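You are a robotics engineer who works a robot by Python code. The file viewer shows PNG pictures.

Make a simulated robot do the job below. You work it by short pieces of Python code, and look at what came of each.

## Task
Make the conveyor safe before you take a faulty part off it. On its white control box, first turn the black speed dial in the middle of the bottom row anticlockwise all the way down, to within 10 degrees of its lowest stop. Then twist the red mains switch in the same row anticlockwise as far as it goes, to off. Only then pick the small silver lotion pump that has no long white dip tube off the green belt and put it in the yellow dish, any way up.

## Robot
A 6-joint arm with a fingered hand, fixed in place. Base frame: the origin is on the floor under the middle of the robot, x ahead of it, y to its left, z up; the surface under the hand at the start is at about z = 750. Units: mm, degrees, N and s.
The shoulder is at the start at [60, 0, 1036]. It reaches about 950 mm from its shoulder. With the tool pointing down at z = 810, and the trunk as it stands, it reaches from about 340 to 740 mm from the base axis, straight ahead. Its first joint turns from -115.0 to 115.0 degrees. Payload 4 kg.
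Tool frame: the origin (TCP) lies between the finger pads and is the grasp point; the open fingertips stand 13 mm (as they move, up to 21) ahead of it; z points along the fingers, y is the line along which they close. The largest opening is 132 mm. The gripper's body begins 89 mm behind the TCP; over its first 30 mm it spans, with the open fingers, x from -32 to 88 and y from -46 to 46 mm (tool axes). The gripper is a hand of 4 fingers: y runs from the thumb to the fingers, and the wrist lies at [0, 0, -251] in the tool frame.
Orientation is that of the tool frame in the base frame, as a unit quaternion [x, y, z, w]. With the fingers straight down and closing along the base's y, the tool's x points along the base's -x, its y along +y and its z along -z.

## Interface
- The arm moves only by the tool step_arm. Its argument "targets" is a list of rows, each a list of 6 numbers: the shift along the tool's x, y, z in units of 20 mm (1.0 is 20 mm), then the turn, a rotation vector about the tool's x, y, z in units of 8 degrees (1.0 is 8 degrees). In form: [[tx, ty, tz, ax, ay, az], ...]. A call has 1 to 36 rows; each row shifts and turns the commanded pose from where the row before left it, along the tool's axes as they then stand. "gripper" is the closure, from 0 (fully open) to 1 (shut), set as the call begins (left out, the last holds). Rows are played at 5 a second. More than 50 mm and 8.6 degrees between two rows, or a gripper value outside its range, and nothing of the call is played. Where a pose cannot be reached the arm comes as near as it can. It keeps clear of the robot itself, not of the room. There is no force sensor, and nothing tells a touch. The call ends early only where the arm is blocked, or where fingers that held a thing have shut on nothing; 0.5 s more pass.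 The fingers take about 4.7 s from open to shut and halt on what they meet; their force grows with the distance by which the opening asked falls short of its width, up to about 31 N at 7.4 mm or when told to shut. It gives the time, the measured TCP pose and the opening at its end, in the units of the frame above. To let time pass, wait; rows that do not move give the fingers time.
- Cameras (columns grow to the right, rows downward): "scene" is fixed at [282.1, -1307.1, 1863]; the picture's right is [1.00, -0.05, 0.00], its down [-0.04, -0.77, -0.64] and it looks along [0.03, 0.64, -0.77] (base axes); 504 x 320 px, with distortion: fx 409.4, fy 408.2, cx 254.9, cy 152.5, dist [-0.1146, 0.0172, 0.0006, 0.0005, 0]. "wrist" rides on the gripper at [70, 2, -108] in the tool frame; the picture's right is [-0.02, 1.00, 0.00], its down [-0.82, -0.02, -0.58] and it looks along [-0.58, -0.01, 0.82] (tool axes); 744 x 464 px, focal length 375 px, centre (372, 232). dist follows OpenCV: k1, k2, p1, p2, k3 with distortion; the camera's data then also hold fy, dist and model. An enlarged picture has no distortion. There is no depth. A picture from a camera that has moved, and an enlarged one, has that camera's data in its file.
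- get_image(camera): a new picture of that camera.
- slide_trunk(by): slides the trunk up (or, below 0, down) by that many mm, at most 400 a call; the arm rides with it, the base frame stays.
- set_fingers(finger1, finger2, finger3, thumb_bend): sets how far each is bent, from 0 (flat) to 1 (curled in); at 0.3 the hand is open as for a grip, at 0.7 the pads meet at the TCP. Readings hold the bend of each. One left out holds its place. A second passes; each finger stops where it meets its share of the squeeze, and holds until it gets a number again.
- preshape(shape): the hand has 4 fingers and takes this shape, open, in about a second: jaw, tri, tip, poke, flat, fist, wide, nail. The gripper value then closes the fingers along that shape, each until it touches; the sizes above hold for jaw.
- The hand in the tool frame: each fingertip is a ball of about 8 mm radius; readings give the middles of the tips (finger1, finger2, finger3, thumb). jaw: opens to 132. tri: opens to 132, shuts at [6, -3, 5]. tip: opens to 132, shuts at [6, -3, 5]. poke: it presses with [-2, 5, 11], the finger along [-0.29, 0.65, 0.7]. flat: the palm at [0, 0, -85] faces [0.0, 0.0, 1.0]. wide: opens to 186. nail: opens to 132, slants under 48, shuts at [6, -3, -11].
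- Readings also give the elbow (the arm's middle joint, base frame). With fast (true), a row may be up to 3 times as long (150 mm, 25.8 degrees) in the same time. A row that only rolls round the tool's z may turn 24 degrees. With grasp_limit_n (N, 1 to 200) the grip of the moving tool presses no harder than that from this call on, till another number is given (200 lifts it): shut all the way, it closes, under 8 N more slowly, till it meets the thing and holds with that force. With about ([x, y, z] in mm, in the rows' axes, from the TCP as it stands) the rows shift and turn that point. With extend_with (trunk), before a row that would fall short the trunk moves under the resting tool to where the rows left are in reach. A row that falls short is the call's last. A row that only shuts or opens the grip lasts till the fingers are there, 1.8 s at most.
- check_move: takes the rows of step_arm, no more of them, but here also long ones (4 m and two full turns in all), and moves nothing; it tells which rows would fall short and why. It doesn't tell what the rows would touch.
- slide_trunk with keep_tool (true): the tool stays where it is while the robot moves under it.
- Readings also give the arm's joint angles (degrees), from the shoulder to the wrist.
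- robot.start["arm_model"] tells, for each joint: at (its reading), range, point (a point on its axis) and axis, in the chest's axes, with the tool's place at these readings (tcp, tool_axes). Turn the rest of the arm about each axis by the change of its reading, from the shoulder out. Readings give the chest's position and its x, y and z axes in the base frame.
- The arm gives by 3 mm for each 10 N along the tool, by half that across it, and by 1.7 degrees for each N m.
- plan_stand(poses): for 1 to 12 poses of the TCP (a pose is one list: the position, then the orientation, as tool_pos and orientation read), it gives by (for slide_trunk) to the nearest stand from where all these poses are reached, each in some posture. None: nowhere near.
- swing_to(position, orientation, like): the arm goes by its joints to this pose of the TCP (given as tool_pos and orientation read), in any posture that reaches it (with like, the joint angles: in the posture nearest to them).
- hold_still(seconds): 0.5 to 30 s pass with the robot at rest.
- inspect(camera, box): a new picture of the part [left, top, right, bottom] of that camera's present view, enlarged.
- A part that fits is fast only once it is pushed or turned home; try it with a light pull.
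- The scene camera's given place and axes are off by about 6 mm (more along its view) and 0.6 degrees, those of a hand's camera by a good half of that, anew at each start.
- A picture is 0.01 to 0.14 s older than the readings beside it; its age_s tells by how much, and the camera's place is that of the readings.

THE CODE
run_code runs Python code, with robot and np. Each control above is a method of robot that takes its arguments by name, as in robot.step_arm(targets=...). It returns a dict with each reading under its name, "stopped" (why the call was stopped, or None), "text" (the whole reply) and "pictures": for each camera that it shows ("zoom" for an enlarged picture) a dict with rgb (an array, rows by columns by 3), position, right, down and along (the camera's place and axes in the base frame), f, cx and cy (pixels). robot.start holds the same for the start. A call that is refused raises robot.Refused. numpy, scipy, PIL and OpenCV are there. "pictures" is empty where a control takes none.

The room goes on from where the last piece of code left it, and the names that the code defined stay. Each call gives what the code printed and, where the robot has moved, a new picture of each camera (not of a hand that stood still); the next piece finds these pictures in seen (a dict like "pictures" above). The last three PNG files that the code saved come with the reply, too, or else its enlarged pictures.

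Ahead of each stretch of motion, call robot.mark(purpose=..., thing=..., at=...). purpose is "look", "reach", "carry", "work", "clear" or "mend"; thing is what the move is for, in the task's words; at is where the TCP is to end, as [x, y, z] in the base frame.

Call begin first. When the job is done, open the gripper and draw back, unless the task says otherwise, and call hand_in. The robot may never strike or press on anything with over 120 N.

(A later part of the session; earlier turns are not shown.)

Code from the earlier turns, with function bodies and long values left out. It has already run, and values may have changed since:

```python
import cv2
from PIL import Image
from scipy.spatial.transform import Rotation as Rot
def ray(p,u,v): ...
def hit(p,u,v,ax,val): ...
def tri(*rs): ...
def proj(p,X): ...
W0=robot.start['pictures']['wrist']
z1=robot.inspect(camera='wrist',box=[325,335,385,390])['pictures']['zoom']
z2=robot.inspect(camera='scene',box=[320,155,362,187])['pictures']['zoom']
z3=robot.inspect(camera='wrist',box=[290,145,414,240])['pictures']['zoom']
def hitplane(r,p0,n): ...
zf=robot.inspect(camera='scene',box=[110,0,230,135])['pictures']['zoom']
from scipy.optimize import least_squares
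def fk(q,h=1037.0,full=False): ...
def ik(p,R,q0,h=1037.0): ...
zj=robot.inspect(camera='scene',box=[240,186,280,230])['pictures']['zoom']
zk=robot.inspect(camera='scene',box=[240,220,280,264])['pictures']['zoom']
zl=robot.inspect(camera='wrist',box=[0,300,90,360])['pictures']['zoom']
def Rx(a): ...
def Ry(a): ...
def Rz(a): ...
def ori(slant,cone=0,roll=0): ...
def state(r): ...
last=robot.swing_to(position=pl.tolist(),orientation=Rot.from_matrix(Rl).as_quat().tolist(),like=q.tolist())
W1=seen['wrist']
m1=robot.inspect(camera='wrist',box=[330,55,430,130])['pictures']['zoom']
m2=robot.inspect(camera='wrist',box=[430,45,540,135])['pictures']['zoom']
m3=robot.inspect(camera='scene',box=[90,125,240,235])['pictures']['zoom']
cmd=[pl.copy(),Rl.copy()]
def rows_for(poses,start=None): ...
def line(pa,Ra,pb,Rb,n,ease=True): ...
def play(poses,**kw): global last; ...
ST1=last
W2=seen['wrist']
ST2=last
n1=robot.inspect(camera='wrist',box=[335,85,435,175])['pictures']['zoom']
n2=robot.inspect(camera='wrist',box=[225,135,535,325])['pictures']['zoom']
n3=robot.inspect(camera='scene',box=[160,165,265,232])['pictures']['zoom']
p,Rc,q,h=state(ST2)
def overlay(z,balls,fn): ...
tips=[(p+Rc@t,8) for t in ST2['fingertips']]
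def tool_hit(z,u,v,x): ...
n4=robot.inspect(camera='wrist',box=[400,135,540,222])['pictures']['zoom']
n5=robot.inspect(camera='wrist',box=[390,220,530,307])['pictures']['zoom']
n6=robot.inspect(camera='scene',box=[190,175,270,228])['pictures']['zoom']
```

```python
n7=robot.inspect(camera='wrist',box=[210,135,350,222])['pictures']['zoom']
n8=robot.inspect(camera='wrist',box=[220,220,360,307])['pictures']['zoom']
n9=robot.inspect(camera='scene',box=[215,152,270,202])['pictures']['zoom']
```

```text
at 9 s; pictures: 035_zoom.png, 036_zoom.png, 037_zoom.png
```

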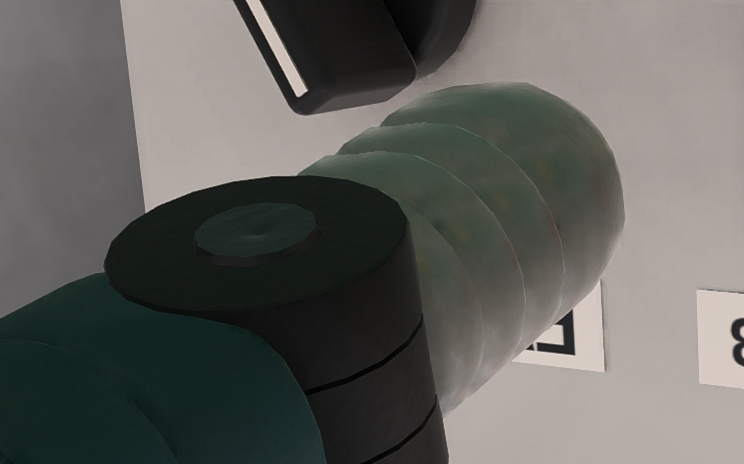

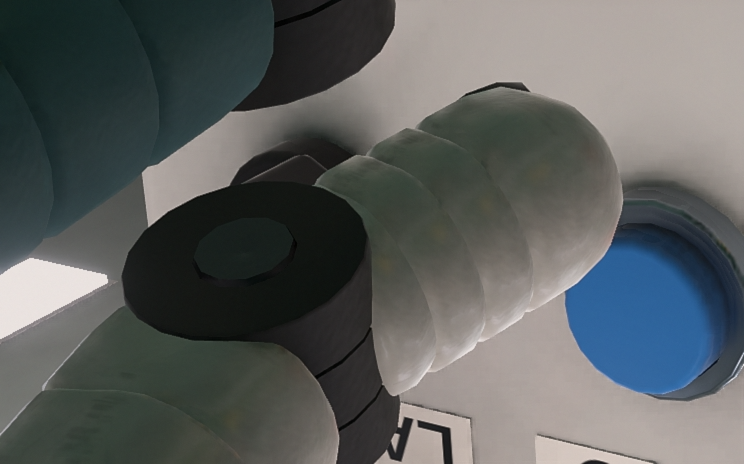

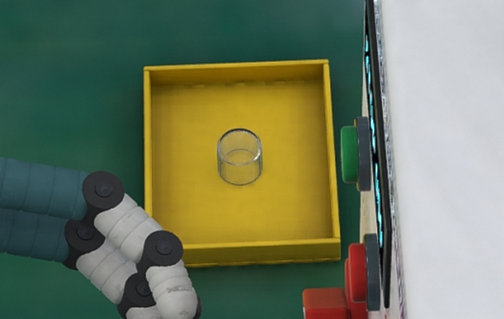

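```python
def corr(z,c):
    M=np.array([z['right'],z['down'],z['along']]).T
    M=Rot.from_matrix(M).as_matrix()
    M2=M@Rot.from_rotvec(np.radians(c[3:6])).as_matrix()
    o=dict(z);o['position']=np.array(z['position'])+M@c[:3];o['right'],o['down'],o['along']=M2.T
    return o
def isS(z): return abs(z['position'][2]-1863)<1
def tipsW(st):
    p,R,_,_=state(st);return [p+R@t for t in st['fingertips']]
T2=tipsW(ST2);T1=tipsW(ST1);T0=tipsW(robot.start)
known=[(n4,(185,193),T2[0],.6),(n5,(199,186),T2[1],.6),(n8,(513,197),T2[2],.6),(n7,(496,207),T2[3],.6),
 (n6,(236,183),T2[0],.8),(n6,(256,147),T2[1],.8),(n6,(214,231),T2[2],.8),(n6,(193,270),T2[3],.8),
 (m3,(393,153),T1[0],1.5),(m3,(401,134),T1[1],1.5),(m3,(325,263),T1[2],2),(m3,(318,282),T1[3],2),
 (zf,(253,289),T0[3],2.5),(zf,(285,289),T0[2],2.5)]
feats={'dial_in':[(zl,(272,198)),(m1,(287.5,252)),(n1,(270,258))],
'dial_out':[(zl,(186,290)),(m1,(289,386)),(n1,(272,396))],
'red_in':[(m2,(335,244)),(n4,(599,16))],
'red_mid':[(zj,(186,108)),(m2,(277,301))],
'fwd':[(zk,(205,215)),(W1,(281,107)),(W2,(262,143))],
'lamps':[(zk,(208,124)),(W1,(276,226))],
'stem':[(z1,(369.5,362)),(z2,(262,128))],
'captop':[(z3,(375,262)),(n9,(240,147))],
'dishA':[(z3,(177,413)),(n9,(339,244))],
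'dishB':[(z3,(597,402)),(n9,(328,60))],
'dishC':[(z3,(599,75)),(n9,(144,67))]}
def resid(c,verbose=False):
    cw,cs=c[:6],c[6:]
    C=lambda z:corr(z,cs if isS(z) else cw)
    out=[]
    for z,uv,X,s in known:
        o,d=ray(C(z),*uv);e=np.cross(X-o,d);out+=list(e/s)
        if verbose: print('known',round(np.linalg.norm(e),2))
    for k,obs in feats.items():
        rs=[ray(C(z),*uv) for z,uv in obs];X,e=tri(*rs)
        if verbose: print(k,X,e)
        for o,d in rs: out+=list(np.cross(X-o,d)/.8)
    out+=list(cw[:3]/2.5)+list(cw[3:]/.3)+list(cs[:3]/5)+list(cs[3:]/.5)
    return np.array(out)
sol=least_squares(resid,np.zeros(12));CAL=sol.x;print(CAL);resid(CAL,True)
def C(z): return corr(z,CAL[6:] if isS(z) else CAL[:6])
for W,st in((W0,robot.start),(W1,ST1),(W2,ST2)):
    p,Rc,_,_=state(st);print(Rc.T@(W['position']-p))
```

```text
[ 1.47 -1.76 -5.16  0.29  0.07 -0.25  2.51 -0.63 -2.77 -0.41  0.22  0.26]
known 0.16
known 0.79
known 0.34
known 0.13
known 1.61
known 0.9
known 0.42
known 1.64
known 0.3
known 1.33
known 2.79
known 1.93
known 1.36
known 3.17
dial_in [ 304.14 -796.25  957.55] [0.2, 0.7, 0.7]
dial_out [ 304.37 -796.29  971.58] [0.1, 0.7, 0.6]
red_in [ 314.97 -723.71  957.25] [0.2, 0.2]
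red_mid [ 304.2  -728.    963.89] [0.0, 0.0]
fwd [ 304.08 -867.81  964.12] [0.2, 0.9, 0.9]
lamps [ 304.6  -885.01 1061.98] [0.5, 0.5]
stem [ 610.73 -516.77  808.69] [0.3, 0.3]
captop [ 278.98 -501.73  772.78] [0.3, 0.3]
dishA [ 328.08 -561.73  768.2 ] [0.5, 0.5]
dishB [ 328.32 -442.25  768.05] [0.1, 0.1]
dishC [ 229.11 -442.38  768.49] [0.1, 0.1]
[  69.12    1.66 -107.38]
[  68.45    1.78 -106.39]
[  69.24    0.7  -106.08]
at 9 s; pictures: none, as the robot has not moved
```

```python
XT=304.2
for z,a,b in [(m1,(294,58),(297,403)),(n1,(277,55),(278,411)),(m2,(505,82),(213,368))]:
    A=hit(C(z),*a,0,XT+1);B=hit(C(z),*b,0,XT+1);print(A,B,(A+B)/2,np.linalg.norm(A-B))
for z,uv in [(zl,(272,198)),(m1,(287.5,252)),(n1,(270,258)),(m2,(335,244)),(m2,(220,358)),(n4,(599,16))]: print(hit(C(z),*uv,0,XT))
for nm,z,uvs in [('dial',zk,[(196,45),(245,45),(266,45)]),('fwd',zk,[(205,237),(258,237),(280,237)]),('red',zj,[(184,103),(233,103),(254,125)])]:
    print(nm,[hit(C(z),*uv,2,956) for uv in uvs])
p,Rc,q,h=state(ST2)
for nm,z,uv,x in [('f1 dip',n4,(507,169),27),('th dip',n7,(257,230),27),('f2 dip',n5,(466,229),-9),('f3 dip',n8,(245,248),-9),('f1 pip',W2,(583,226),28),
  ('f2 dip s',n6,(244,95),-27),('f3 dip s',n6,(169,234),-27),('f2 pip s',n6,(188,39),-28),('f3 pip s',n6,(87,215),-28),('f2 mcp',n6,(70,30),-18),('f3 mcp',n6,(5,137),-18)]:
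    print(nm,tool_hit(C(z),*uv,x))
for nm,uv,X in [('blue',(347,220),321),('stop',(408,229),321),('start',(481,240),321),('estop',(288,300),294),('fwd',(281,94),304)]: print(nm,hit(C(W1),*uv,0,X))
for uv in [(249,29),(272,331),(524,396)]: print('corner',hit(C(W1),*uv,0,330))
```

```text
[ 305.2  -795.35  938.65] [ 305.2  -795.42  974.07] [ 305.2  -795.39  956.36] 35.42378600259703
[ 305.2  -795.95  937.26] [ 305.2  -796.24  972.65] [ 305.2  -796.1   954.95] 35.387344992926295
[ 305.2  -704.96  941.42] [ 305.2  -735.39  971.47] [ 305.2  -720.18  956.44] 42.76355100652997
[ 304.2  -796.6   957.39]
[ 304.2 -795.9  958.2]
[ 304.2  -796.49  956.89]
[ 304.2  -721.79  957.73]
[ 304.2  -734.37  970.29]
[ 304.2  -722.56  956.37]
dial [array([ 304.31, -798.64,  956.  ]), array([ 321.57, -799.54,  956.  ]), array([ 328.97, -799.93,  956.  ])]
fwd [array([ 303.85, -871.68,  956.  ]), array([ 321.67, -872.61,  956.  ]), array([ 329.08, -872.99,  956.  ])]
red [array([ 303.75, -720.7 ,  956.  ]), array([ 321.66, -721.63,  956.  ]), array([ 328.77, -731.49,  956.  ])]
f1 dip [ 27.    36.25 -11.22]
th dip [ 27.   -30.34 -15.5 ]
f2 dip [ -9.    36.38 -10.55]
f3 dip [ -9.   -35.99 -10.57]
f1 pip [ 28.    46.08 -43.16]
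f2 dip s [-27.    37.12  -9.82]
f3 dip s [-27.   -36.67  -9.48]
f2 pip s [-28.    48.09 -42.16]
f3 pip s [-28.   -46.67 -42.09]
f2 mcp [-18.    30.97 -88.27]
f3 mcp [-18.   -27.82 -87.95]
blue [ 321.   -823.36 1053.73]
stop [ 321.   -769.85 1054.47]
start [ 321.   -714.95 1055.4 ]
estop [ 294.   -869.55 1124.92]
fwd [ 304.   -867.53  955.58]
corner [ 330.   -915.65  903.67]
corner [ 330.   -924.97 1192.63]
corner [ 330.   -672.94 1182.65]
at 9 s; pictures: none, as the robot has not moved
```

```python
DIAL=np.array([304.2,-796.0,955.5]);MAINS=np.array([304.2,-720.5,955.7]);FWD=np.array([304.2,-869,955.6])
def grip_ori(a,b):
    c=np.sqrt(1-a*a-b*b);z=np.array([c,-a,-b]);y=np.array([a,c,0]);y/=np.linalg.norm(y)
    return np.array([np.cross(y,z),y,z]).T
def finger_pts(ty):
    d=ty-22.3
    J=np.array([[29,-90],[47+.5*d,-42.5-.2*d],[36.3+.87*d,-10.3-.12*d],[ty,5.6]])
    out=[]
    for sx,sy in((1,1),(-1,1),(-1,-1),(1,-1)):
        for i,(ra,rb) in enumerate(((12,11),(11,9.5),(9.5,8))):
            for s in np.linspace(0,1,7):
                yz=J[i]+(J[i+1]-J[i])*s;out.append([18*sx,sy*yz[0],yz[1],ra+(rb-ra)*s])
    return np.array(out)
def sd_box(P,c,hs,R=np.eye(3),rr=0):
    q=np.abs((P-c)@R)-(np.array(hs)-rr)
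    return np.linalg.norm(np.maximum(q,0),axis=1)+np.minimum(q.max(1),0)-rr
def sd_cylx(P,yz,r_,x0,x1):
    q=np.c_[np.linalg.norm(P[:,1:]-yz,axis=1)-r_,np.abs(P[:,0]-(x0+x1)/2)-(x1-x0)/2]
    return np.linalg.norm(np.maximum(q,0),axis=1)+np.minimum(q.max(1),0)
def clear(p,R,ty,ad=0,am=45):
    F=finger_pts(ty);F=np.r_[F,[[72,0,-112,28]]];P=p+F[:,:3]@R.T;r_=F[:,3]
    o={'panel':329.5-P[:,0],'dbar':sd_box(P,DIAL+[8.8,0,0],[8.8,4,17.6],Rx(ad),2),'ddisc':sd_cylx(P,DIAL[1:],15,321.7,330),
       'mbar':sd_box(P,MAINS+[8.8,0,0],[8.8,4,21.4],Rx(am),2),'mdisc':sd_cylx(P,MAINS[1:],19.7,321.7,330),'fwd':sd_cylx(P,FWD[1:],18,304,330),
       'btn':np.min([sd_cylx(P,np.array([y,1054]),15,318,330) for y in(-715,-770,-823)],0)}
    return {k:round(float((v-r_).min()),1) for k,v in o.items()}
Rg=grip_ori(.41,.33)
near=np.array([311.7,DIAL[1]+12,DIAL[2]+2])
pc=near-Rg[:,1]*12.4
pg=pc-Rg@np.array([-18,0,5.6]);print(pg,Rg)
def turn(p,R,c,th): return c+Rx(-th)@(p-c),Rx(-th)@R
qq=state(last)[2]
for th in range(0,80,10):
    P_,R_=turn(pg,Rg,DIAL,th);qq,e=ik(P_,R_,qq);print(th,qq,round(e,1),clear(P_,R_,12.4,-th))
for dx in (0,3,6,10,20):print(dx,clear(pg-[dx,0,0],Rg,17))
```

```text
[ 296.2  -790.29  942.36] [[-0.3   0.43  0.85]
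 [ 0.14  0.9  -0.41]
 [-0.94  0.   -0.33]]
0 [  88.15   78.77    0.     28.02 -102.78  -59.06   -8.45] 0.0 {'panel': 9.8, 'dbar': -0.1, 'ddisc': 2.0, 'mbar': 5.6, 'mdisc': 18.2, 'fwd': 33.7, 'btn': 65.9}
10 [ 88.12  76.37   0.    37.46 -92.38 -56.65 -28.41] 0.0 {'panel': 9.8, 'dbar': -0.1, 'ddisc': 2.0, 'mbar': 6.1, 'mdisc': 16.8, 'fwd': 35.1, 'btn': 73.0}
20 [ 88.1   76.51   0.    41.44 -83.39 -57.01 -45.29] 0.0 {'panel': 9.8, 'dbar': -0.1, 'ddisc': 2.0, 'mbar': 10.2, 'mdisc': 17.0, 'fwd': 36.8, 'btn': 70.9}
30 [ 88.09  78.18   0.    42.03 -76.1  -59.03 -59.54] 0.0 {'panel': 9.8, 'dbar': -0.1, 'ddisc': 2.0, 'mbar': 15.9, 'mdisc': 18.6, 'fwd': 34.3, 'btn': 69.2}
40 [ 88.09  81.2    0.    39.42 -70.69 -61.86 -71.06] 0.0 {'panel': 9.8, 'dbar': -0.1, 'ddisc': 2.0, 'mbar': 23.0, 'mdisc': 21.9, 'fwd': 29.6, 'btn': 68.0}
50 [ 88.1   85.92   0.    32.6  -67.24 -64.55 -79.38] 0.0 {'panel': 9.8, 'dbar': -0.1, 'ddisc': 2.0, 'mbar': 31.6, 'mdisc': 26.5, 'fwd': 25.2, 'btn': 67.4}
60 [ 88.1   96.2    0.    12.55 -67.39 -64.34 -79.68] 1.5 {'panel': 9.8, 'dbar': -0.1, 'ddisc': 2.0, 'mbar': 40.3, 'mdisc': 32.2, 'fwd': 21.7, 'btn': 67.5}
70 [ 87.93  97.42   0.    12.55 -63.03 -67.35 -90.96] 14.1 {'panel': 9.8, 'dbar': -0.1, 'ddisc': 2.0, 'mbar': 47.1, 'mdisc': 37.9, 'fwd': 19.4, 'btn': 67.8}
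0 {'panel': 7.8, 'dbar': 4.1, 'ddisc': 0.1, 'mbar': 3.5, 'mdisc': 15.2, 'fwd': 31.3, 'btn': 64.9}
3 {'panel': 10.8, 'dbar': 4.1, 'ddisc': 3.1, 'mbar': 5.7, 'mdisc': 17.5, 'fwd': 32.5, 'btn': 66.2}
6 {'panel': 13.8, 'dbar': 4.1, 'ddisc': 6.1, 'mbar': 8.0, 'mdisc': 19.7, 'fwd': 33.6, 'btn': 67.7}
10 {'panel': 17.8, 'dbar': 4.4, 'ddisc': 10.0, 'mbar': 11.2, 'mdisc': 22.7, 'fwd': 35.2, 'btn': 69.7}
20 {'panel': 27.8, 'dbar': 8.9, 'ddisc': 20.0, 'mbar': 19.1, 'mdisc': 30.8, 'fwd': 39.7, 'btn': 73.4}
at 9 s; pictures: none, as the robot has not moved
```

```python
Rg=grip_ori(.41,.38)
pc=near-Rg[:,1]*12.4
pg=pc-Rg@np.array([-18,0,5.6]);print(pg)
qq=state(last)[2]
for th in range(0,80,10):
    P_,R_=turn(pg,Rg,DIAL,th);qq,e=ik(P_,R_,qq);print(th,qq,round(e,1),clear(P_,R_,12.4,-th))
p3=pg-[16,0,0]
robot.mark(purpose='reach',thing='black speed dial',at=pg.tolist())
play(line(*cmd,p3,Rg,8),gripper=0.85);
W3=robot.get_image(camera='wrist')['pictures']['wrist'];ST3=last
k1=robot.inspect(camera='wrist',box=[270,150,470,310])['pictures']['zoom']
k2=robot.inspect(camera='scene',box=[205,190,285,243])['pictures']['zoom']
```

```text
[ 295.43 -789.79  942.98]
0 [  87.76   77.43    0.     28.55 -106.69  -58.01   -5.42] 0.0 {'panel': 9.8, 'dbar': -0.1, 'ddisc': 2.0, 'mbar': 5.1, 'mdisc': 18.0, 'fwd': 34.0, 'btn': 63.4}
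10 [ 87.72  74.29   0.    39.77 -95.08 -54.38 -26.76] 0.0 {'panel': 9.8, 'dbar': -0.1, 'ddisc': 2.0, 'mbar': 4.6, 'mdisc': 16.2, 'fwd': 35.4, 'btn': 71.9}
20 [ 87.69  73.95   0.    45.03 -84.63 -54.21 -45.15] 0.0 {'panel': 9.8, 'dbar': -0.1, 'ddisc': 2.0, 'mbar': 8.2, 'mdisc': 16.1, 'fwd': 37.2, 'btn': 70.4}
30 [ 87.67  75.19   0.    46.91 -75.92 -56.22 -60.94] 0.0 {'panel': 9.8, 'dbar': -0.1, 'ddisc': 2.0, 'mbar': 13.5, 'mdisc': 17.5, 'fwd': 36.0, 'btn': 68.8}
40 [ 87.67  77.69   0.    45.87 -69.32 -59.45 -73.94] 0.0 {'panel': 9.8, 'dbar': -0.1, 'ddisc': 2.0, 'mbar': 20.4, 'mdisc': 20.6, 'fwd': 31.3, 'btn': 67.7}
50 [ 87.68  81.47   0.    41.67 -64.77 -62.99 -84.09] 0.0 {'panel': 9.8, 'dbar': -0.1, 'ddisc': 2.0, 'mbar': 28.9, 'mdisc': 25.1, 'fwd': 27.0, 'btn': 67.3}
60 [ 87.71  87.1    0.    32.77 -62.2  -65.83 -90.86] 0.0 {'panel': 9.8, 'dbar': -0.1, 'ddisc': 2.0, 'mbar': 38.3, 'mdisc': 30.7, 'fwd': 23.6, 'btn': 67.5}
70 [ 87.68  97.39   0.    12.55 -62.43 -65.25 -91.04] 3.8 {'panel': 9.8, 'dbar': -0.1, 'ddisc': 2.0, 'mbar': 46.4, 'mdisc': 36.8, 'fwd': 21.2, 'btn': 67.5}
t: 10.7
tool_pos: [280.9, -789.8, 943.4]
orientation: [0.19, 0.808, -0.127, 0.543]
gripper_width: 19.5
shape: tip
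bend: [0.64, 0.64, 0.64, 0.64]
fingertips: [[18.6, 17.2, 4.9], [-17.6, 17.1, 5.3], [-17.5, -17.1, 5.9], [17.9, -18.8, 5.1]]
joint angles: [89.0, 77.0, 0.0, 29.5, -106.4, -59.0, -6.3]
elbow: [68.0, -388.2, 1088.6]
joints allow a turn about the tool's z of: [180.0, -160.0]
trunk travel left (down, up): [-743.0, 247.0]
chest position: [0.0, 0.2, 1037.0]
chest axes: [[1.0, 0.0, -0.0001], [0.0, 1.0, 0.0], [0.0001, 0.0, 1.0]]
err [ 1.47 -0.01  0.42] [ 0.   -0.14 -0.11]
at 11 s; pictures: scene, wrist, 040_zoom.png, 041_zoom.png
```

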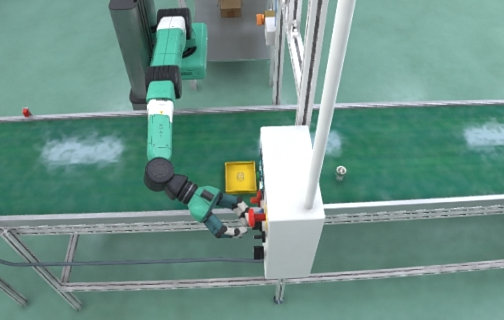

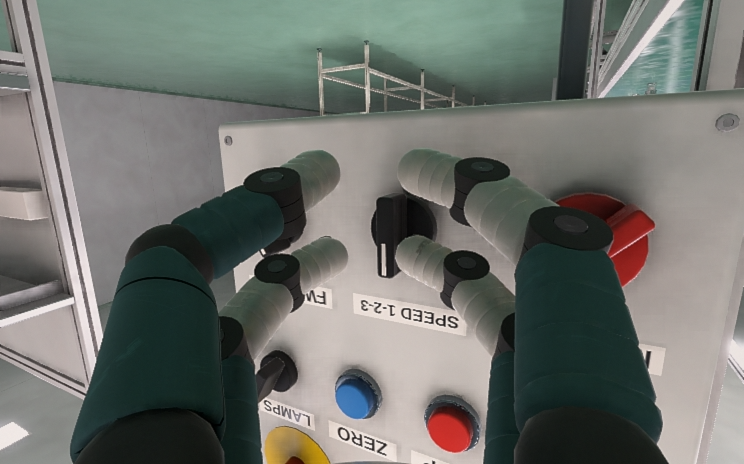

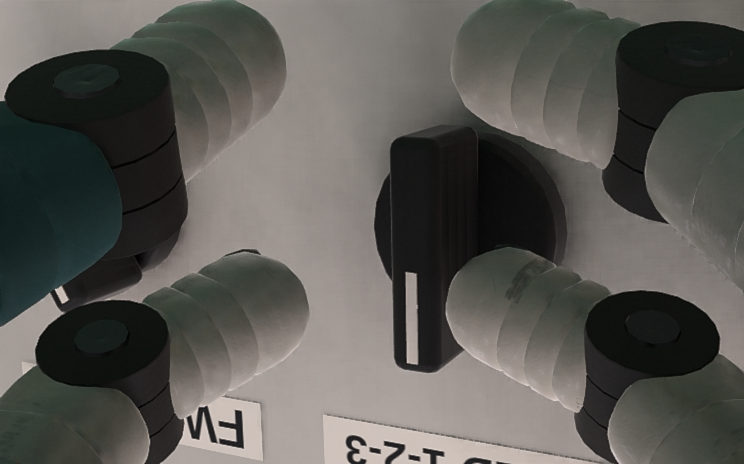

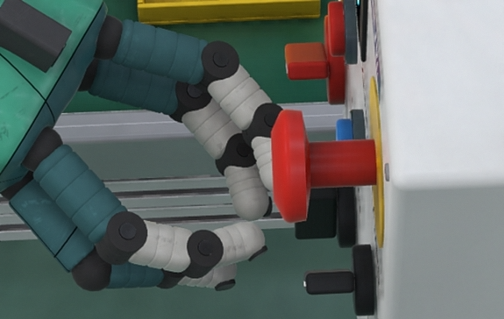

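```python
for uv in [(411,272),(412,363)]: print(hit(C(k1),*uv,0,XT))
T3=tipsW(ST3);print(T3)
print([proj(C(k2),X) for X in T3],[proj(C(k1),X) for X in T3])
print(hit(C(k2),296,220,2,956))
p,Rc,_,_=state(ST3);print(Rc.T@(k1['position']-p))
feats['dial_in'].append((k1,(411,272)));feats['dial_out'].append((k1,(412,363)))
known+= [(k2,(249,200),T3[0],1.),(k2,(245,240),T3[2],1.)]
sol=least_squares(resid,CAL);print(sol.x);resid(sol.x,True);
overlay(C(k1),[(X,8) for X in T3]+[(DIAL,.5)],'o1.png');overlay(C(k2),[(X,8) for X in T3]+[(DIAL,.5)],'o2.png')
```

```text
[ 304.2  -797.11  955.77]
[ 304.2  -797.16  969.83]
[array([ 286.33, -773.27,  924.35]), array([ 298.85, -779.64,  957.71]), array([ 284.1 , -810.5 ,  957.35]), array([ 270.71, -805.71,  924.88])]
[array([251.66, 203.55]), array([280.03, 176.2 ]), array([248.09, 242.64]), array([218.11, 271.05])] [array([526.99,  66.16]), array([510.83, 307.63]), array([259.33, 308.24]), array([218.62,  76.69])]
[ 304.69 -800.11  956.  ]
[  70.83   -0.16 -106.82]
[ 1.49 -1.64 -5.84  0.31  0.08 -0.47  2.53 -2.26 -5.99 -0.49  0.24  0.2 ]
known 0.19
known 0.63
known 0.41
known 0.12
known 1.23
known 0.58
known 0.36
known 2.09
known 0.41
known 1.39
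known 2.71
known 2.32
known 1.08
known 2.82
known 1.33
known 1.1
dial_in [ 306.81 -798.06  957.16] [0.4, 0.9, 0.2, 0.6]
dial_out [ 306.85 -797.96  971.43] [0.3, 0.8, 0.1, 0.6]
red_in [ 313.59 -723.53  956.84] [0.2, 0.2]
red_mid [ 304.62 -728.13  963.55] [0.1, 0.1]
fwd [ 304.5  -868.62  964.28] [0.3, 0.9, 0.9]
lamps [ 305.04 -885.64 1062.53] [0.5, 0.5]
stem [ 612.28 -516.01  807.84] [0.1, 0.1]
captop [ 279.32 -501.91  772.27] [0.3, 0.3]
dishA [ 328.66 -561.96  767.77] [0.5, 0.5]
dishB [ 328.75 -442.09  767.23] [0.0, 0.0]
dishC [ 229.22 -442.51  767.86] [0.2, 0.2]
at 11 s; pictures: o1.png, o2.png
```

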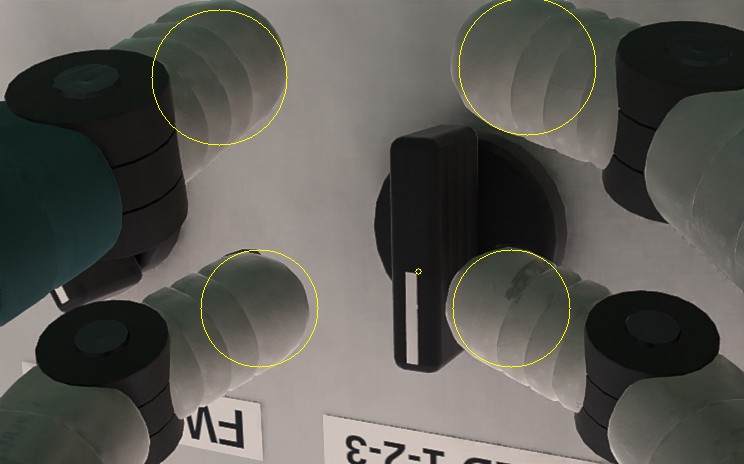

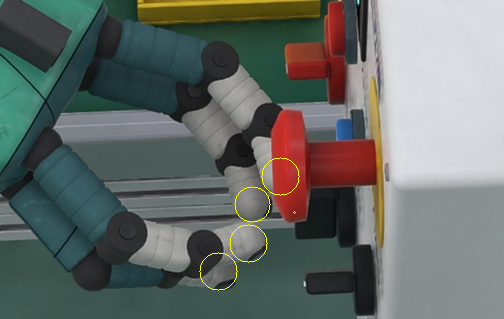

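```python
DIAL=np.array([304.6,-796.2,955.2])
pg=pg+[0.4,-0.2,-0.3]
robot.mark(purpose='reach',thing='black speed dial',at=pg.tolist())
play(line(*cmd,pg,Rg,4));
play([(pg,Rg)],gripper=1.0,grasp_limit_n=25);
k3=robot.inspect(camera='wrist',box=[270,150,470,330])['pictures']['zoom']
k4=robot.inspect(camera='scene',box=[205,190,285,243])['pictures']['zoom']
```

```text
t: 11.8
tool_pos: [294.9, -790.2, 940.4]
orientation: [0.19, 0.808, -0.126, 0.544]
gripper_width: 19.5
shape: tip
bend: [0.64, 0.65, 0.64, 0.64]
fingertips: [[18.6, 17.2, 4.9], [-17.6, 17.1, 5.3], [-17.5, -17.1, 5.9], [17.9, -18.8, 5.1]]
joint angles: [87.8, 77.6, 0.0, 28.4, -106.5, -58.0, -5.3]
elbow: [79.1, -389.1, 1082.5]
joints allow a turn about the tool's z of: [170.0, -160.0]
trunk travel left (down, up): [-743.0, 247.0]
chest position: [-0.1, 0.2, 1037.0]
chest axes: [[1.0, 0.0, 0.0], [0.0, 1.0, 0.0], [0.0, 0.0, 1.0]]
err [-0.93 -0.21 -2.28] [ 0.07 -0.25 -0.03]
t: 13.2
tool_pos: [294.6, -790.4, 940.6]
orientation: [0.19, 0.807, -0.127, 0.544]
gripper_width: 0.0
shape: tip
bend: [0.71, 0.68, 0.69, 0.7]
fingertips: [[17.9, 7.4, 4.9], [-17.8, 10.9, 4.5], [-18.5, -10.5, 4.7], [17.7, -3.4, 5.6]]
joint angles: [87.8, 77.6, 0.0, 28.4, -106.5, -58.0, -5.4]
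elbow: [76.1, -386.4, 1083.8]
joints allow a turn about the tool's z of: [170.0, -160.0]
trunk travel left (down, up): [-743.0, 247.0]
chest position: [-0.1, 0.1, 1037.0]
chest axes: [[1.0, 0.0, 0.0], [0.0, 1.0, 0.0001], [0.0, -0.0001, 1.0]]
err [-1.23 -0.41 -2.08] [-0.03 -0.29 -0.12]
at 13 s; pictures: scene, wrist, 045_zoom.png, 046_zoom.png
```

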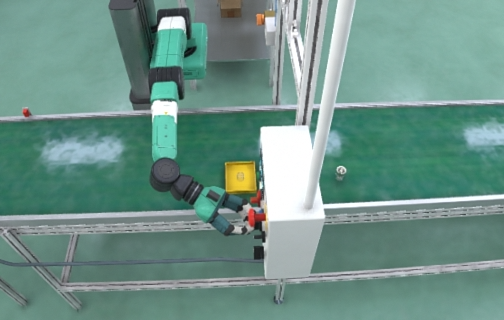

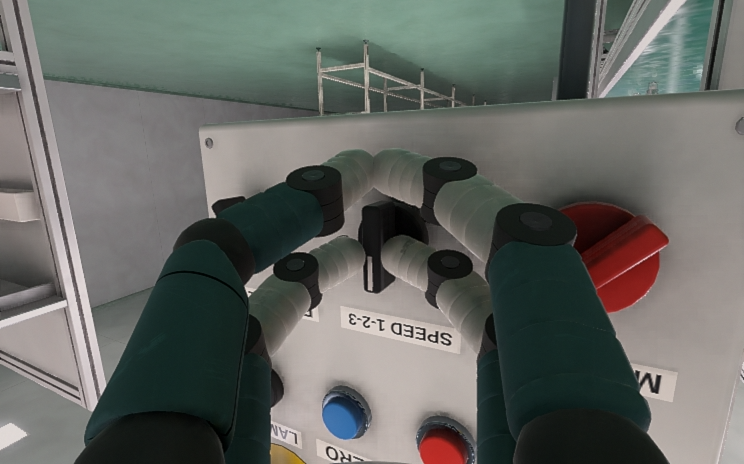

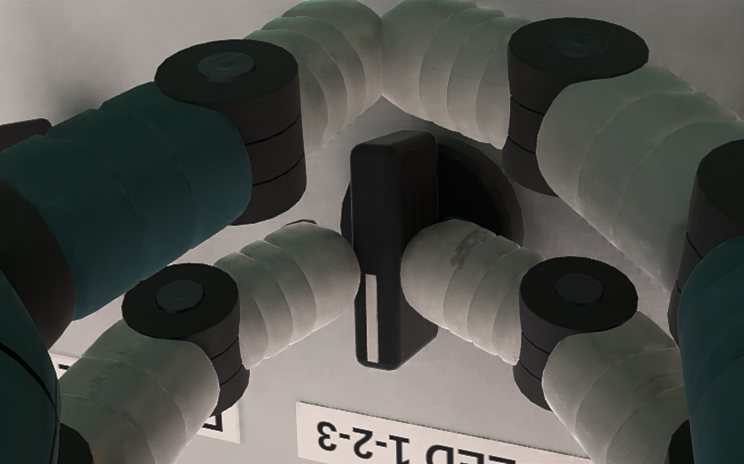

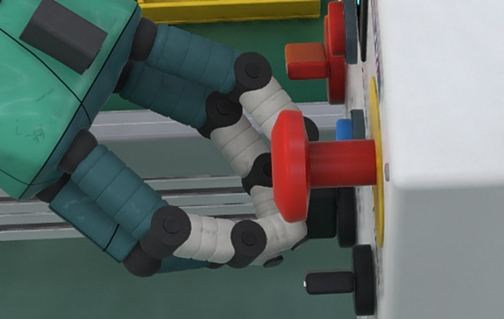

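```python
pg0=pg+[-0.8,-0.3,-1.6];cmd[0]=pg0.copy()
poses=[turn(pg0,Rg,DIAL,th) for th in (3,8,14,20,26,32,36)]
robot.mark(purpose='work',thing='black speed dial',at=poses[-1][0].tolist())
play(poses);
k3=robot.inspect(camera='wrist',box=[270,150,470,330])['pictures']['zoom']
k4=robot.inspect(camera='scene',box=[205,190,285,243])['pictures']['zoom']
```

```text
t: 15.0
tool_pos: [295.3, -798.7, 942.5]
orientation: [0.014, 0.73, -0.372, 0.573]
gripper_width: 0.7
shape: tip
bend: [0.7, 0.68, 0.68, 0.7]
fingertips: [[18.1, 7.7, 5.6], [-18.3, 11.6, 5.3], [-17.9, -10.1, 5.6], [18.0, -4.9, 5.4]]
joint angles: [87.6, 76.6, 0.0, 46.3, -71.7, -57.8, -68.8]
elbow: [76.9, -388.7, 1089.7]
joints allow a turn about the tool's z of: [240.0, -100.0]
trunk travel left (down, up): [-743.0, 247.0]
chest position: [-0.3, 0.4, 1037.0]
chest axes: [[1.0, 0.0, 0.0002], [0.0, 1.0, -0.0002], [-0.0002, 0.0002, 1.0]]
err [0.27 1.02 2.2 ] [-0.02  0.01 -0.29]
at 15 s; pictures: scene, wrist, 049_zoom.png, 050_zoom.png
```

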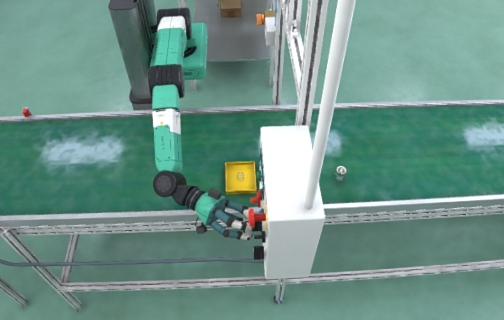

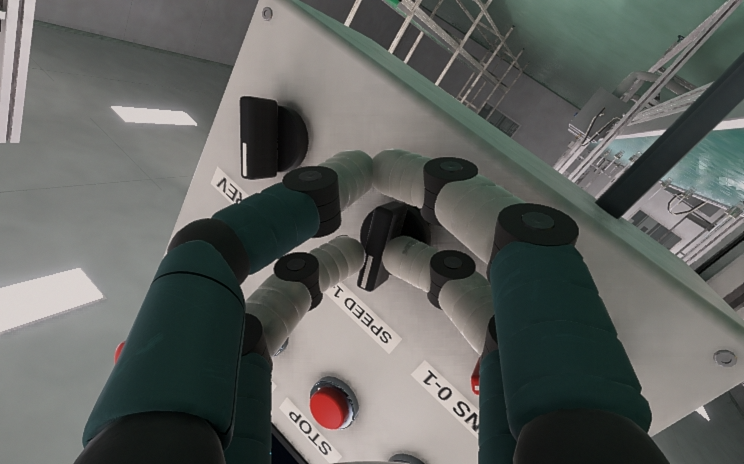

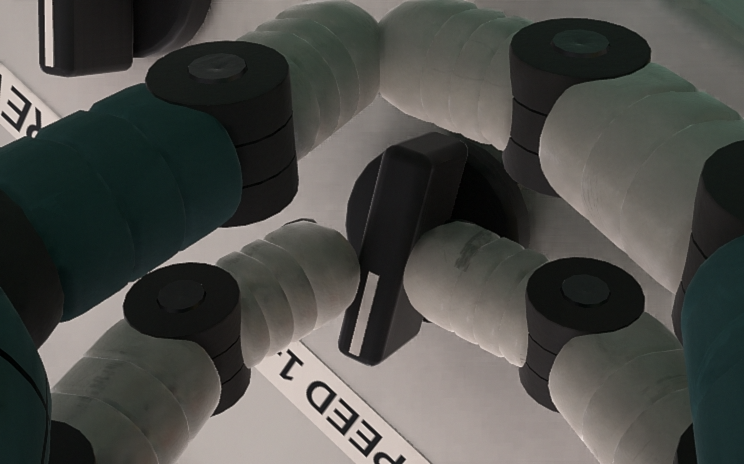

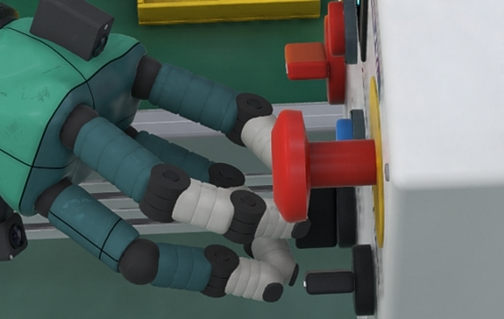

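```python
def ang(z,a,b,X=304.4):
    A=hit(C(z),*a,0,X);B=hit(C(z),*b,0,X);d=B-A
    return round(float(np.degrees(np.arctan2(-d[1],d[2]))),1),A,round(float(np.linalg.norm(d)),1)
print('dial',ang(k3,(374,273),(354,356)))
print('fwd',ang(k3,(47,0),(49,66)),ang(seen['wrist'],(244,143),(245.5,176)))
print('mains',ang(m2,(335,244),(220,358)))
print('dial0',ang(k1,(411,272),(412,363)))
```

```text
dial (-20.8, array([ 304.4 , -794.19,  956.34]), 14.3)
fwd (-31.4, array([ 304.4 , -868.11,  959.42]), 11.2) (-32.6, array([ 304.4 , -869.52,  956.77]), 14.3)
mains (45.0, array([ 304.4 , -721.83,  957.72]), 17.8)
dial0 (0.2, array([ 304.4 , -797.21,  955.82]), 14.1)
at 15 s; pictures: none, as the robot has not moved
```

```python
PIN=np.array([-18,0,5.4]);pc0=pg0+Rg@PIN
def dial_pose(th,piv=0):
    R=Rg@Ry(piv);return turn(pc0-R@PIN,R,DIAL,th)
qq=state(last)[2]
for th,piv in ((50,1.5),(60,3),(70,5),(75,7),(80,9)):
    P_,R_=dial_pose(th,piv);qq,e=ik(P_,R_,qq);print(th,R_[:,2],qq,round(e,1),clear(P_,R_,11,-th+15))
poses=[dial_pose(th,3*(th-36)/22) for th in (39,44,49,54,58)]
robot.mark(purpose='work',thing='black speed dial',at=poses[-1][0].tolist())
play(poses);
k3=robot.inspect(camera='wrist',box=[270,150,470,330])['pictures']['zoom']
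```

```text
50 [ 0.82 -0.57  0.05] [ 87.54  80.31   0.    43.7  -64.41 -61.76 -84.97] 0.0 {'panel': 10.8, 'dbar': -1.8, 'ddisc': 3.0, 'mbar': 29.7, 'mdisc': 26.5, 'fwd': 27.7, 'btn': 68.3}
60 [ 0.81 -0.57  0.13] [ 87.36  83.37   0.    40.3  -60.24 -64.4  -94.76] 0.0 {'panel': 10.8, 'dbar': -1.8, 'ddisc': 3.0, 'mbar': 37.8, 'mdisc': 31.4, 'fwd': 24.7, 'btn': 68.2}
70 [ 0.8  -0.57  0.21] [  87.1    87.01    0.     35.32  -56.68  -66.54 -103.28] 0.0 {'panel': 10.8, 'dbar': -1.8, 'ddisc': 3.0, 'mbar': 45.6, 'mdisc': 36.6, 'fwd': 23.1, 'btn': 68.1}
75 [ 0.78 -0.57  0.25] [  86.81   87.84    0.     34.91  -54.16  -67.37 -108.59] 0.0 {'panel': 10.8, 'dbar': -1.8, 'ddisc': 3.0, 'mbar': 48.5, 'mdisc': 38.9, 'fwd': 23.4, 'btn': 67.4}
80 [ 0.77 -0.58  0.28] [  86.5    89.01    0.     33.79  -51.71  -68.21 -113.51] 0.0 {'panel': 10.8, 'dbar': -1.8, 'ddisc': 3.0, 'mbar': 48.9, 'mdisc': 41.2, 'fwd': 23.9, 'btn': 66.9}
t: 16.4
tool_pos: [293.8, -803.0, 944.5]
orientation: [-0.084, 0.66, -0.507, 0.548]
gripper_width: 1.2
shape: tip
bend: [0.7, 0.68, 0.69, 0.7]
fingertips: [[18.1, 7.7, 5.6], [-18.3, 11.6, 5.3], [-18.3, -9.8, 4.7], [18.0, -4.9, 5.4]]
joint angles: [87.3, 81.8, 0.0, 42.7, -60.5, -63.8, -93.8]
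elbow: [77.6, -391.7, 1052.4]
joints allow a turn about the tool's z of: [260.0, -80.0]
trunk travel left (down, up): [-743.0, 247.0]
chest position: [-0.2, 0.4, 1037.0]
chest axes: [[1.0, 0.0, 0.0001], [0.0, 1.0, -0.0002], [-0.0001, 0.0002, 1.0]]
err [-0.56  1.32  1.74] [-0.15 -0.01 -0.16]
at 16 s; pictures: scene, wrist, 053_zoom.png
```

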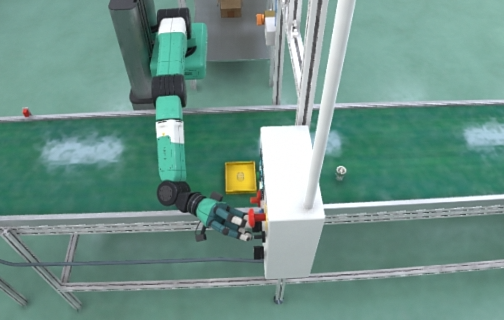

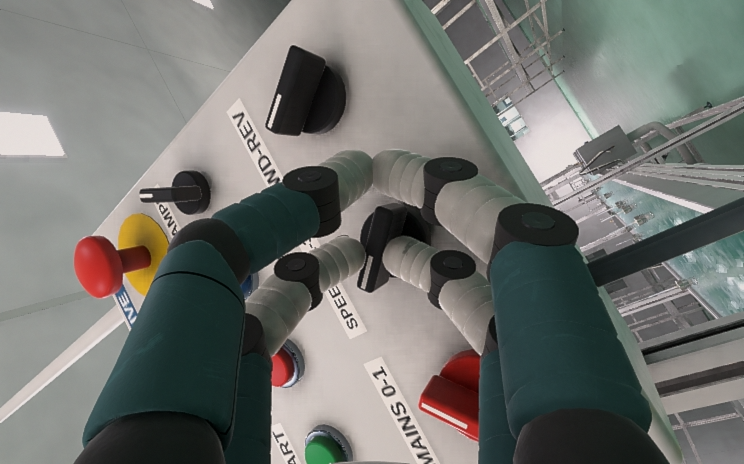

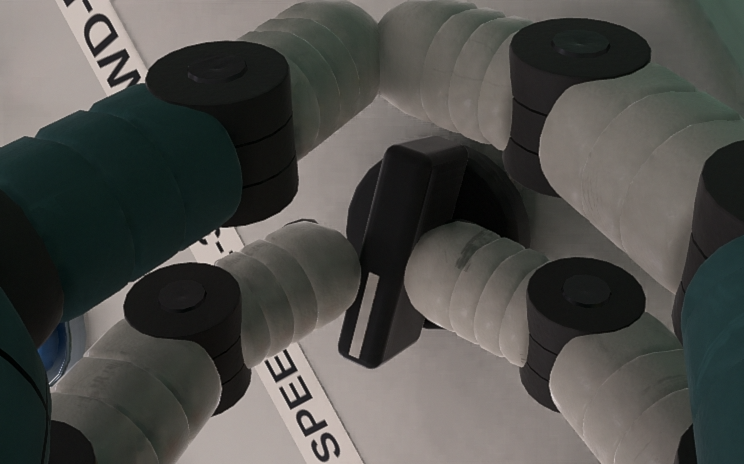

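```python
print('dial',ang(k3,(374,274),(354,358)))
poses=[dial_pose(th,3+2.5*(th-58)/14) for th in (62,67,72)]
robot.mark(purpose='work',thing='black speed dial',at=poses[-1][0].tolist())
play(poses);
k3=robot.inspect(camera='wrist',box=[270,150,470,330])['pictures']['zoom']
```

```text
dial (-42.8, array([ 304.4 , -794.12,  954.58]), 14.2)
t: 17.3
tool_pos: [294.5, -806.0, 946.3]
orientation: [-0.138, 0.607, -0.584, 0.52]
gripper_width: 0.5
shape: tip
bend: [0.7, 0.68, 0.69, 0.7]
fingertips: [[18.1, 7.7, 5.6], [-18.3, 11.6, 5.3], [-18.3, -9.8, 4.7], [18.0, -4.9, 5.4]]
joint angles: [87.0, 86.6, 0.0, 36.1, -55.9, -67.0, -105.4]
elbow: [81.7, -391.6, 1022.1]
joints allow a turn about the tool's z of: [270.0, -60.0]
trunk travel left (down, up): [-743.0, 247.0]
chest position: [-0.2, 0.1, 1037.0]
chest axes: [[1.0, 0.0, 0.0001], [0.0, 1.0, 0.0001], [-0.0001, -0.0001, 1.0]]
err [0.68 0.48 1.28] [ 0.15  0.21 -0.02]
at 17 s; pictures: scene, wrist, 056_zoom.png
```

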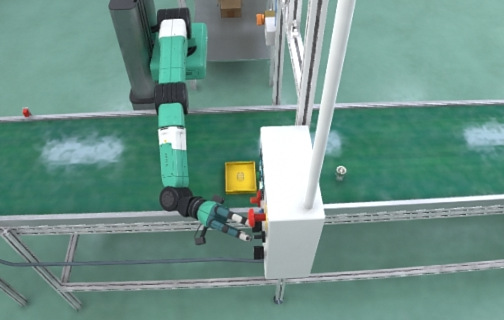

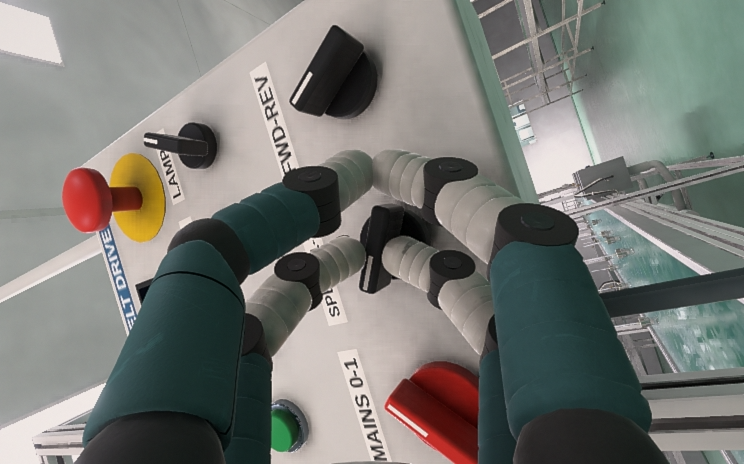

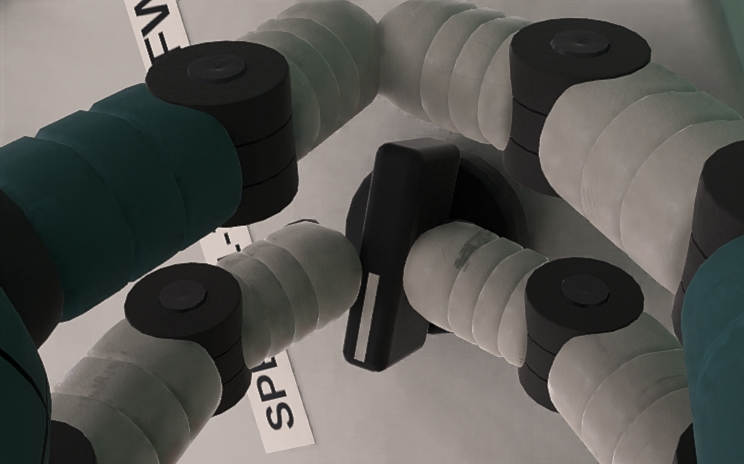

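```python
print('dial',ang(k3,(374,274),(360,361)))
qq=state(last)[2]
plan=[(76,7),(81,9),(86,12),(89,14)]
for th,piv in plan:
    P_,R_=dial_pose(th,piv);qq,e=ik(P_,R_,qq);print(th,R_[:,2],qq,round(e,1),clear(P_,R_,11,-62),fk(qq,1037,True)[2][5])
```

```text
dial (-60.7, array([ 304.4 , -794.78,  953.35]), 14.0)
76 [ 0.78 -0.57  0.26] [  86.82   88.69    0.     33.33  -54.12  -67.51 -108.84] 0.0 {'panel': 10.8, 'dbar': -1.8, 'ddisc': 3.0, 'mbar': 49.1, 'mdisc': 39.5, 'fwd': 23.2, 'btn': 67.4} [  97.01 -663.8   881.26]
81 [ 0.77 -0.57  0.29] [  86.51   89.97    0.     31.95  -51.73  -68.26 -113.62] 0.0 {'panel': 10.8, 'dbar': -2.0, 'ddisc': 3.0, 'mbar': 48.6, 'mdisc': 41.9, 'fwd': 23.8, 'btn': 66.9} [ 100.58 -663.07  873.  ]
86 [ 0.74 -0.59  0.33] [  85.98   90.02    0.     33.43  -48.17  -69.3  -119.93] 0.0 {'panel': 10.8, 'dbar': -2.3, 'ddisc': 3.0, 'mbar': 46.1, 'mdisc': 43.8, 'fwd': 25.3, 'btn': 66.5} [ 106.41 -659.16  865.39]
89 [ 0.72 -0.6   0.35] [  85.6    90.02    0.     34.44  -45.82  -70.02 -123.77] 0.0 {'panel': 10.8, 'dbar': -2.5, 'ddisc': 3.0, 'mbar': 44.4, 'mdisc': 45.0, 'fwd': 25.5, 'btn': 66.4} [ 110.6  -656.41  860.54]
at 17 s; pictures: none, as the robot has not moved
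```

```python
poses=[dial_pose(*a) for a in plan[:3]]
robot.mark(purpose='work',thing='black speed dial',at=poses[-1][0].tolist())
play(poses);
k3=robot.inspect(camera='wrist',box=[270,150,470,330])['pictures']['zoom']
```

```text
t: 18.4
tool_pos: [292.8, -806.0, 948.4]
orientation: [0.162, -0.557, 0.665, -0.47]
gripper_width: 1.4
shape: tip
bend: [0.7, 0.67, 0.68, 0.7]
fingertips: [[18.4, 7.7, 3.7], [-17.8, 12.9, 4.9], [-18.4, -10.3, 5.8], [18.0, -4.9, 5.4]]
joint angles: [85.9, 89.3, 0.0, 34.8, -47.9, -69.7, -120.4]
elbow: [90.8, -388.1, 1003.0]
joints allow a turn about the tool's z of: [290.0, -50.0]
trunk travel left (down, up): [-743.0, 247.0]
chest position: [-0.3, 0.2, 1036.9]
chest axes: [[1.0, 0.0, 0.0002], [0.0, 1.0, 0.0], [-0.0002, 0.0, 1.0]]
err [0.26 1.02 1.12] [ 0.03 -0.1  -0.03]
at 18 s; pictures: scene, wrist, 059_zoom.png
```

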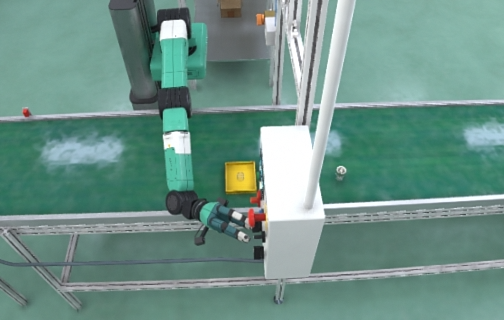

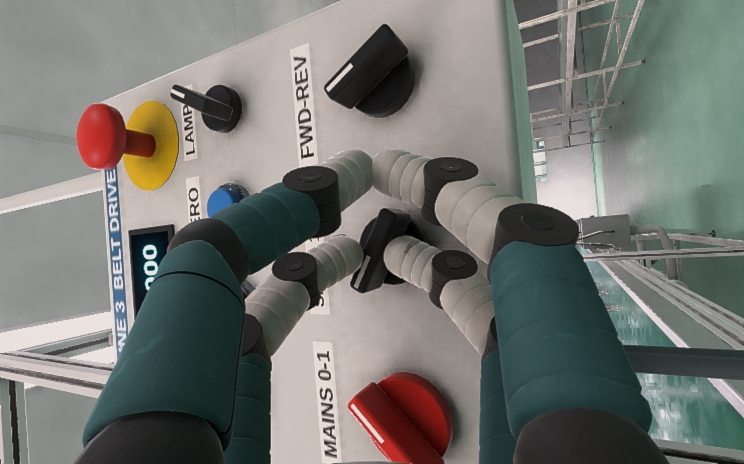

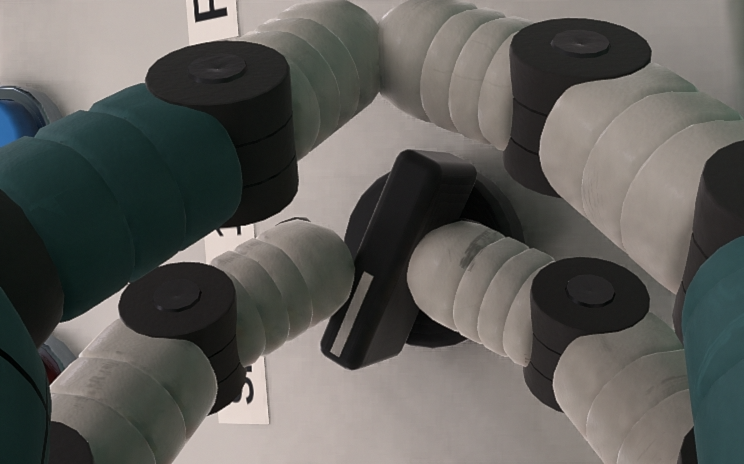

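```python
print('dial',ang(k3,(369,274),(335,355)))
k5=robot.inspect(camera='wrist',box=[335,365,465,464])['pictures']['zoom']
Rm=Rx(45)@grip_ori(.24,.065)
MAINS=np.array([304.3,-720.8,955.2])
pm=np.array([308.2,MAINS[1],MAINS[2]])-Rm[:,2]*5.2
qq=np.array([88,78,0,30,-100,-70,20.])
for th in range(0,120,10):
    P_,R_=turn(pm,Rm,MAINS,th);qq,e=ik(P_,R_,qq);print(th,qq,round(e,1),clear(P_,R_,12,-60,45-th))
print(clear(pm,Rm,19,-60,45))
def smooth(s): s=np.clip(s,0,1);return 3*s*s-2*s**3
pa,Ra=cmd[0].copy(),cmd[1].copy();pb=pm-[22,0,0]
rv=Rot.from_matrix(Ra.T@Rm).as_rotvec();print(np.degrees(np.linalg.norm(rv)))
poses=[(pa-[d,0,0],Ra) for d in (4,12,22)]
N=20
for i in range(1,N+1):
    s=i/N;u=.6*s+.4*smooth(s)
    P_=(pa-[22,0,0])*(1-u)+pb*u-np.array([18*np.sin(np.pi*s),0,0])
    poses.append((P_,Ra@Rot.from_rotvec(rv*u).as_matrix()))
qq=state(last)[2]
for P_,R_ in poses:
    qq,e=ik(P_,R_,qq);print(P_,qq,round(e,1),min(clear(P_,R_,19,-60).values()))
print(robot.check_move(targets=rows_for(poses))['text'])
```

```text
dial (-60.1, array([ 304.4 , -794.21,  954.15]), 14.1)
0 [  90.04   81.14    0.     25.38 -100.05  -79.66   29.85] 0.0 {'panel': 8.9, 'dbar': 25.3, 'ddisc': 33.4, 'mbar': -0.7, 'mdisc': 1.2, 'fwd': 91.7, 'btn': 40.7}
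10 [ 90.04  77.5    0.    35.07 -96.79 -77.3   13.65] 0.0 {'panel': 8.9, 'dbar': 24.3, 'ddisc': 34.1, 'mbar': -0.7, 'mdisc': 1.2, 'fwd': 91.5, 'btn': 44.1}
20 [ 90.04  75.73   0.    40.78 -93.48 -76.05  -0.62] 0.0 {'panel': 8.9, 'dbar': 24.8, 'ddisc': 35.5, 'mbar': -0.7, 'mdisc': 1.2, 'fwd': 92.4, 'btn': 48.1}
30 [ 90.05  74.93   0.    44.52 -90.2  -75.63 -13.97] 0.0 {'panel': 8.9, 'dbar': 26.8, 'ddisc': 37.7, 'mbar': -0.7, 'mdisc': 1.2, 'fwd': 94.4, 'btn': 52.6}
40 [ 90.05  74.84   0.    46.82 -87.09 -75.93 -26.56] 0.0 {'panel': 8.9, 'dbar': 29.9, 'ddisc': 40.6, 'mbar': -0.7, 'mdisc': 1.2, 'fwd': 97.5, 'btn': 56.8}
50 [ 90.05  75.34   0.    47.87 -84.28 -76.8  -38.41] 0.0 {'panel': 8.9, 'dbar': 34.0, 'ddisc': 42.2, 'mbar': -0.7, 'mdisc': 1.2, 'fwd': 98.5, 'btn': 59.4}
60 [ 90.05  76.36   0.    47.72 -81.87 -78.12 -49.47] 0.0 {'panel': 8.9, 'dbar': 31.6, 'ddisc': 39.5, 'mbar': -0.7, 'mdisc': 1.2, 'fwd': 96.0, 'btn': 57.4}
70 [ 90.05  77.88   0.    46.38 -79.89 -79.74 -59.71] 0.0 {'panel': 8.9, 'dbar': 28.8, 'ddisc': 37.5, 'mbar': -0.7, 'mdisc': 1.2, 'fwd': 94.4, 'btn': 55.4}
80 [ 90.04  79.89   0.    43.75 -78.36 -81.52 -69.04] 0.0 {'panel': 8.9, 'dbar': 27.2, 'ddisc': 36.0, 'mbar': -0.7, 'mdisc': 1.2, 'fwd': 93.7, 'btn': 53.6}
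90 [ 90.04  82.47   0.    39.58 -77.26 -83.3  -77.34] 0.0 {'panel': 8.9, 'dbar': 26.8, 'ddisc': 35.1, 'mbar': -0.7, 'mdisc': 1.2, 'fwd': 94.0, 'btn': 52.2}
100 [ 90.04  85.9    0.    33.21 -76.54 -84.9  -84.24] 0.0 {'panel': 8.9, 'dbar': 27.4, 'ddisc': 34.7, 'mbar': -0.7, 'mdisc': 1.2, 'fwd': 95.4, 'btn': 51.7}
110 [ 90.04  91.68   0.    21.12 -76.25 -85.77 -87.84] 0.0 {'panel': 8.9, 'dbar': 28.6, 'ddisc': 34.9, 'mbar': -0.7, 'mdisc': 1.2, 'fwd': 97.7, 'btn': 52.4}
{'panel': 7.2, 'dbar': 23.4, 'ddisc': 30.2, 'mbar': 6.1, 'mdisc': 1.4, 'fwd': 88.5, 'btn': 37.8}
122.59759158982747
[ 288.54 -807.02  947.28] [  86.33   89.92    0.     33.67  -48.4   -69.61 -119.84] 0.0 3.8
[ 280.54 -807.02  947.28] [  87.02   89.75    0.     34.08  -48.85  -70.2  -119.63] 0.0 4.7
[ 270.54 -807.02  947.28] [  87.89   89.59    0.     34.47  -49.44  -70.9  -119.31] 0.0 10.1
[ 268.07 -804.16  947.58] [  88.17   86.69    0.     40.06  -49.89  -71.33 -117.37] 0.0 12.3
[ 265.73 -800.83  947.93] [  88.48   83.94    0.     45.01  -50.71  -71.25 -114.38] 0.0 14.6
[ 263.58 -797.09  948.32] [  88.81   81.34    0.     49.36  -51.93  -70.73 -110.41] 0.0 16.7
[ 261.68 -792.98  948.74] [  89.16   78.9     0.     53.08  -53.58  -69.85 -105.5 ] 0.0 18.7
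[ 260.07 -788.56  949.2 ] [ 89.54  76.65   0.    56.13 -55.71 -68.69 -99.65] 0.0 20.5
[ 258.81 -783.88  949.69] [ 89.92  74.62   0.    58.47 -58.35 -67.39 -92.88] 0.0 22.9
[ 257.93 -778.99  950.2 ] [ 90.31  72.85   0.    60.07 -61.51 -66.08 -85.23] 0.0 25.9
[ 257.47 -773.94  950.72] [ 90.7   71.38   0.    60.93 -65.17 -64.91 -76.76] 0.0 25.7
[ 257.44 -768.79  951.26] [ 91.06  70.26   0.    61.02 -69.27 -64.06 -67.58] 0.0 24.1
[ 257.85 -763.59  951.8 ] [ 91.4   69.51   0.    60.39 -73.65 -63.66 -57.85] 0.0 22.7
[ 258.71 -758.38  952.34] [ 91.69  69.15   0.    59.06 -78.15 -63.8  -47.78] 0.0 21.4
[ 260.   -753.23  952.88] [ 91.93  69.2    0.    57.09 -82.54 -64.54 -37.62] 0.0 20.3
[ 261.7  -748.19  953.4 ] [ 92.12  69.63   0.    54.54 -86.62 -65.84 -27.58] 0.0 19.4
[ 263.77 -743.3   953.91] [ 92.24  70.44   0.    51.49 -90.25 -67.63 -17.87] 0.0 18.1
[ 266.18 -738.61  954.4 ] [ 92.3   71.58   0.    48.   -93.31 -69.78  -8.6 ] 0.0 17.0
[ 268.87 -734.19  954.86] [ 92.31  73.02   0.    44.13 -95.77 -72.15   0.13] 0.0 15.8
[ 271.78 -730.08  955.29] [ 92.26  74.72   0.    39.92 -97.66 -74.61   8.31] 0.0 14.6
[ 274.84 -726.34  955.68] [ 92.17  76.66   0.    35.39 -99.02 -77.03  15.93] 0.0 13.5
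[ 278.   -723.01  956.02] [ 92.03  78.85   0.    30.45 -99.96 -79.33  23.05] 0.0 12.3
[ 281.16 -720.16  956.32] [  91.87   81.38    0.     24.82 -100.57  -81.45   29.84] 0.0 11.3
every row is in reach
fingertips at the last pose, as now bent (base frame): [[286.0, -703.0, 950.0], [291.0, -725.0, 978.0], [286.0, -742.0, 962.0], [284.0, -712.0, 941.0]]
at 18 s; pictures: scene, wrist, 061_zoom.png
```

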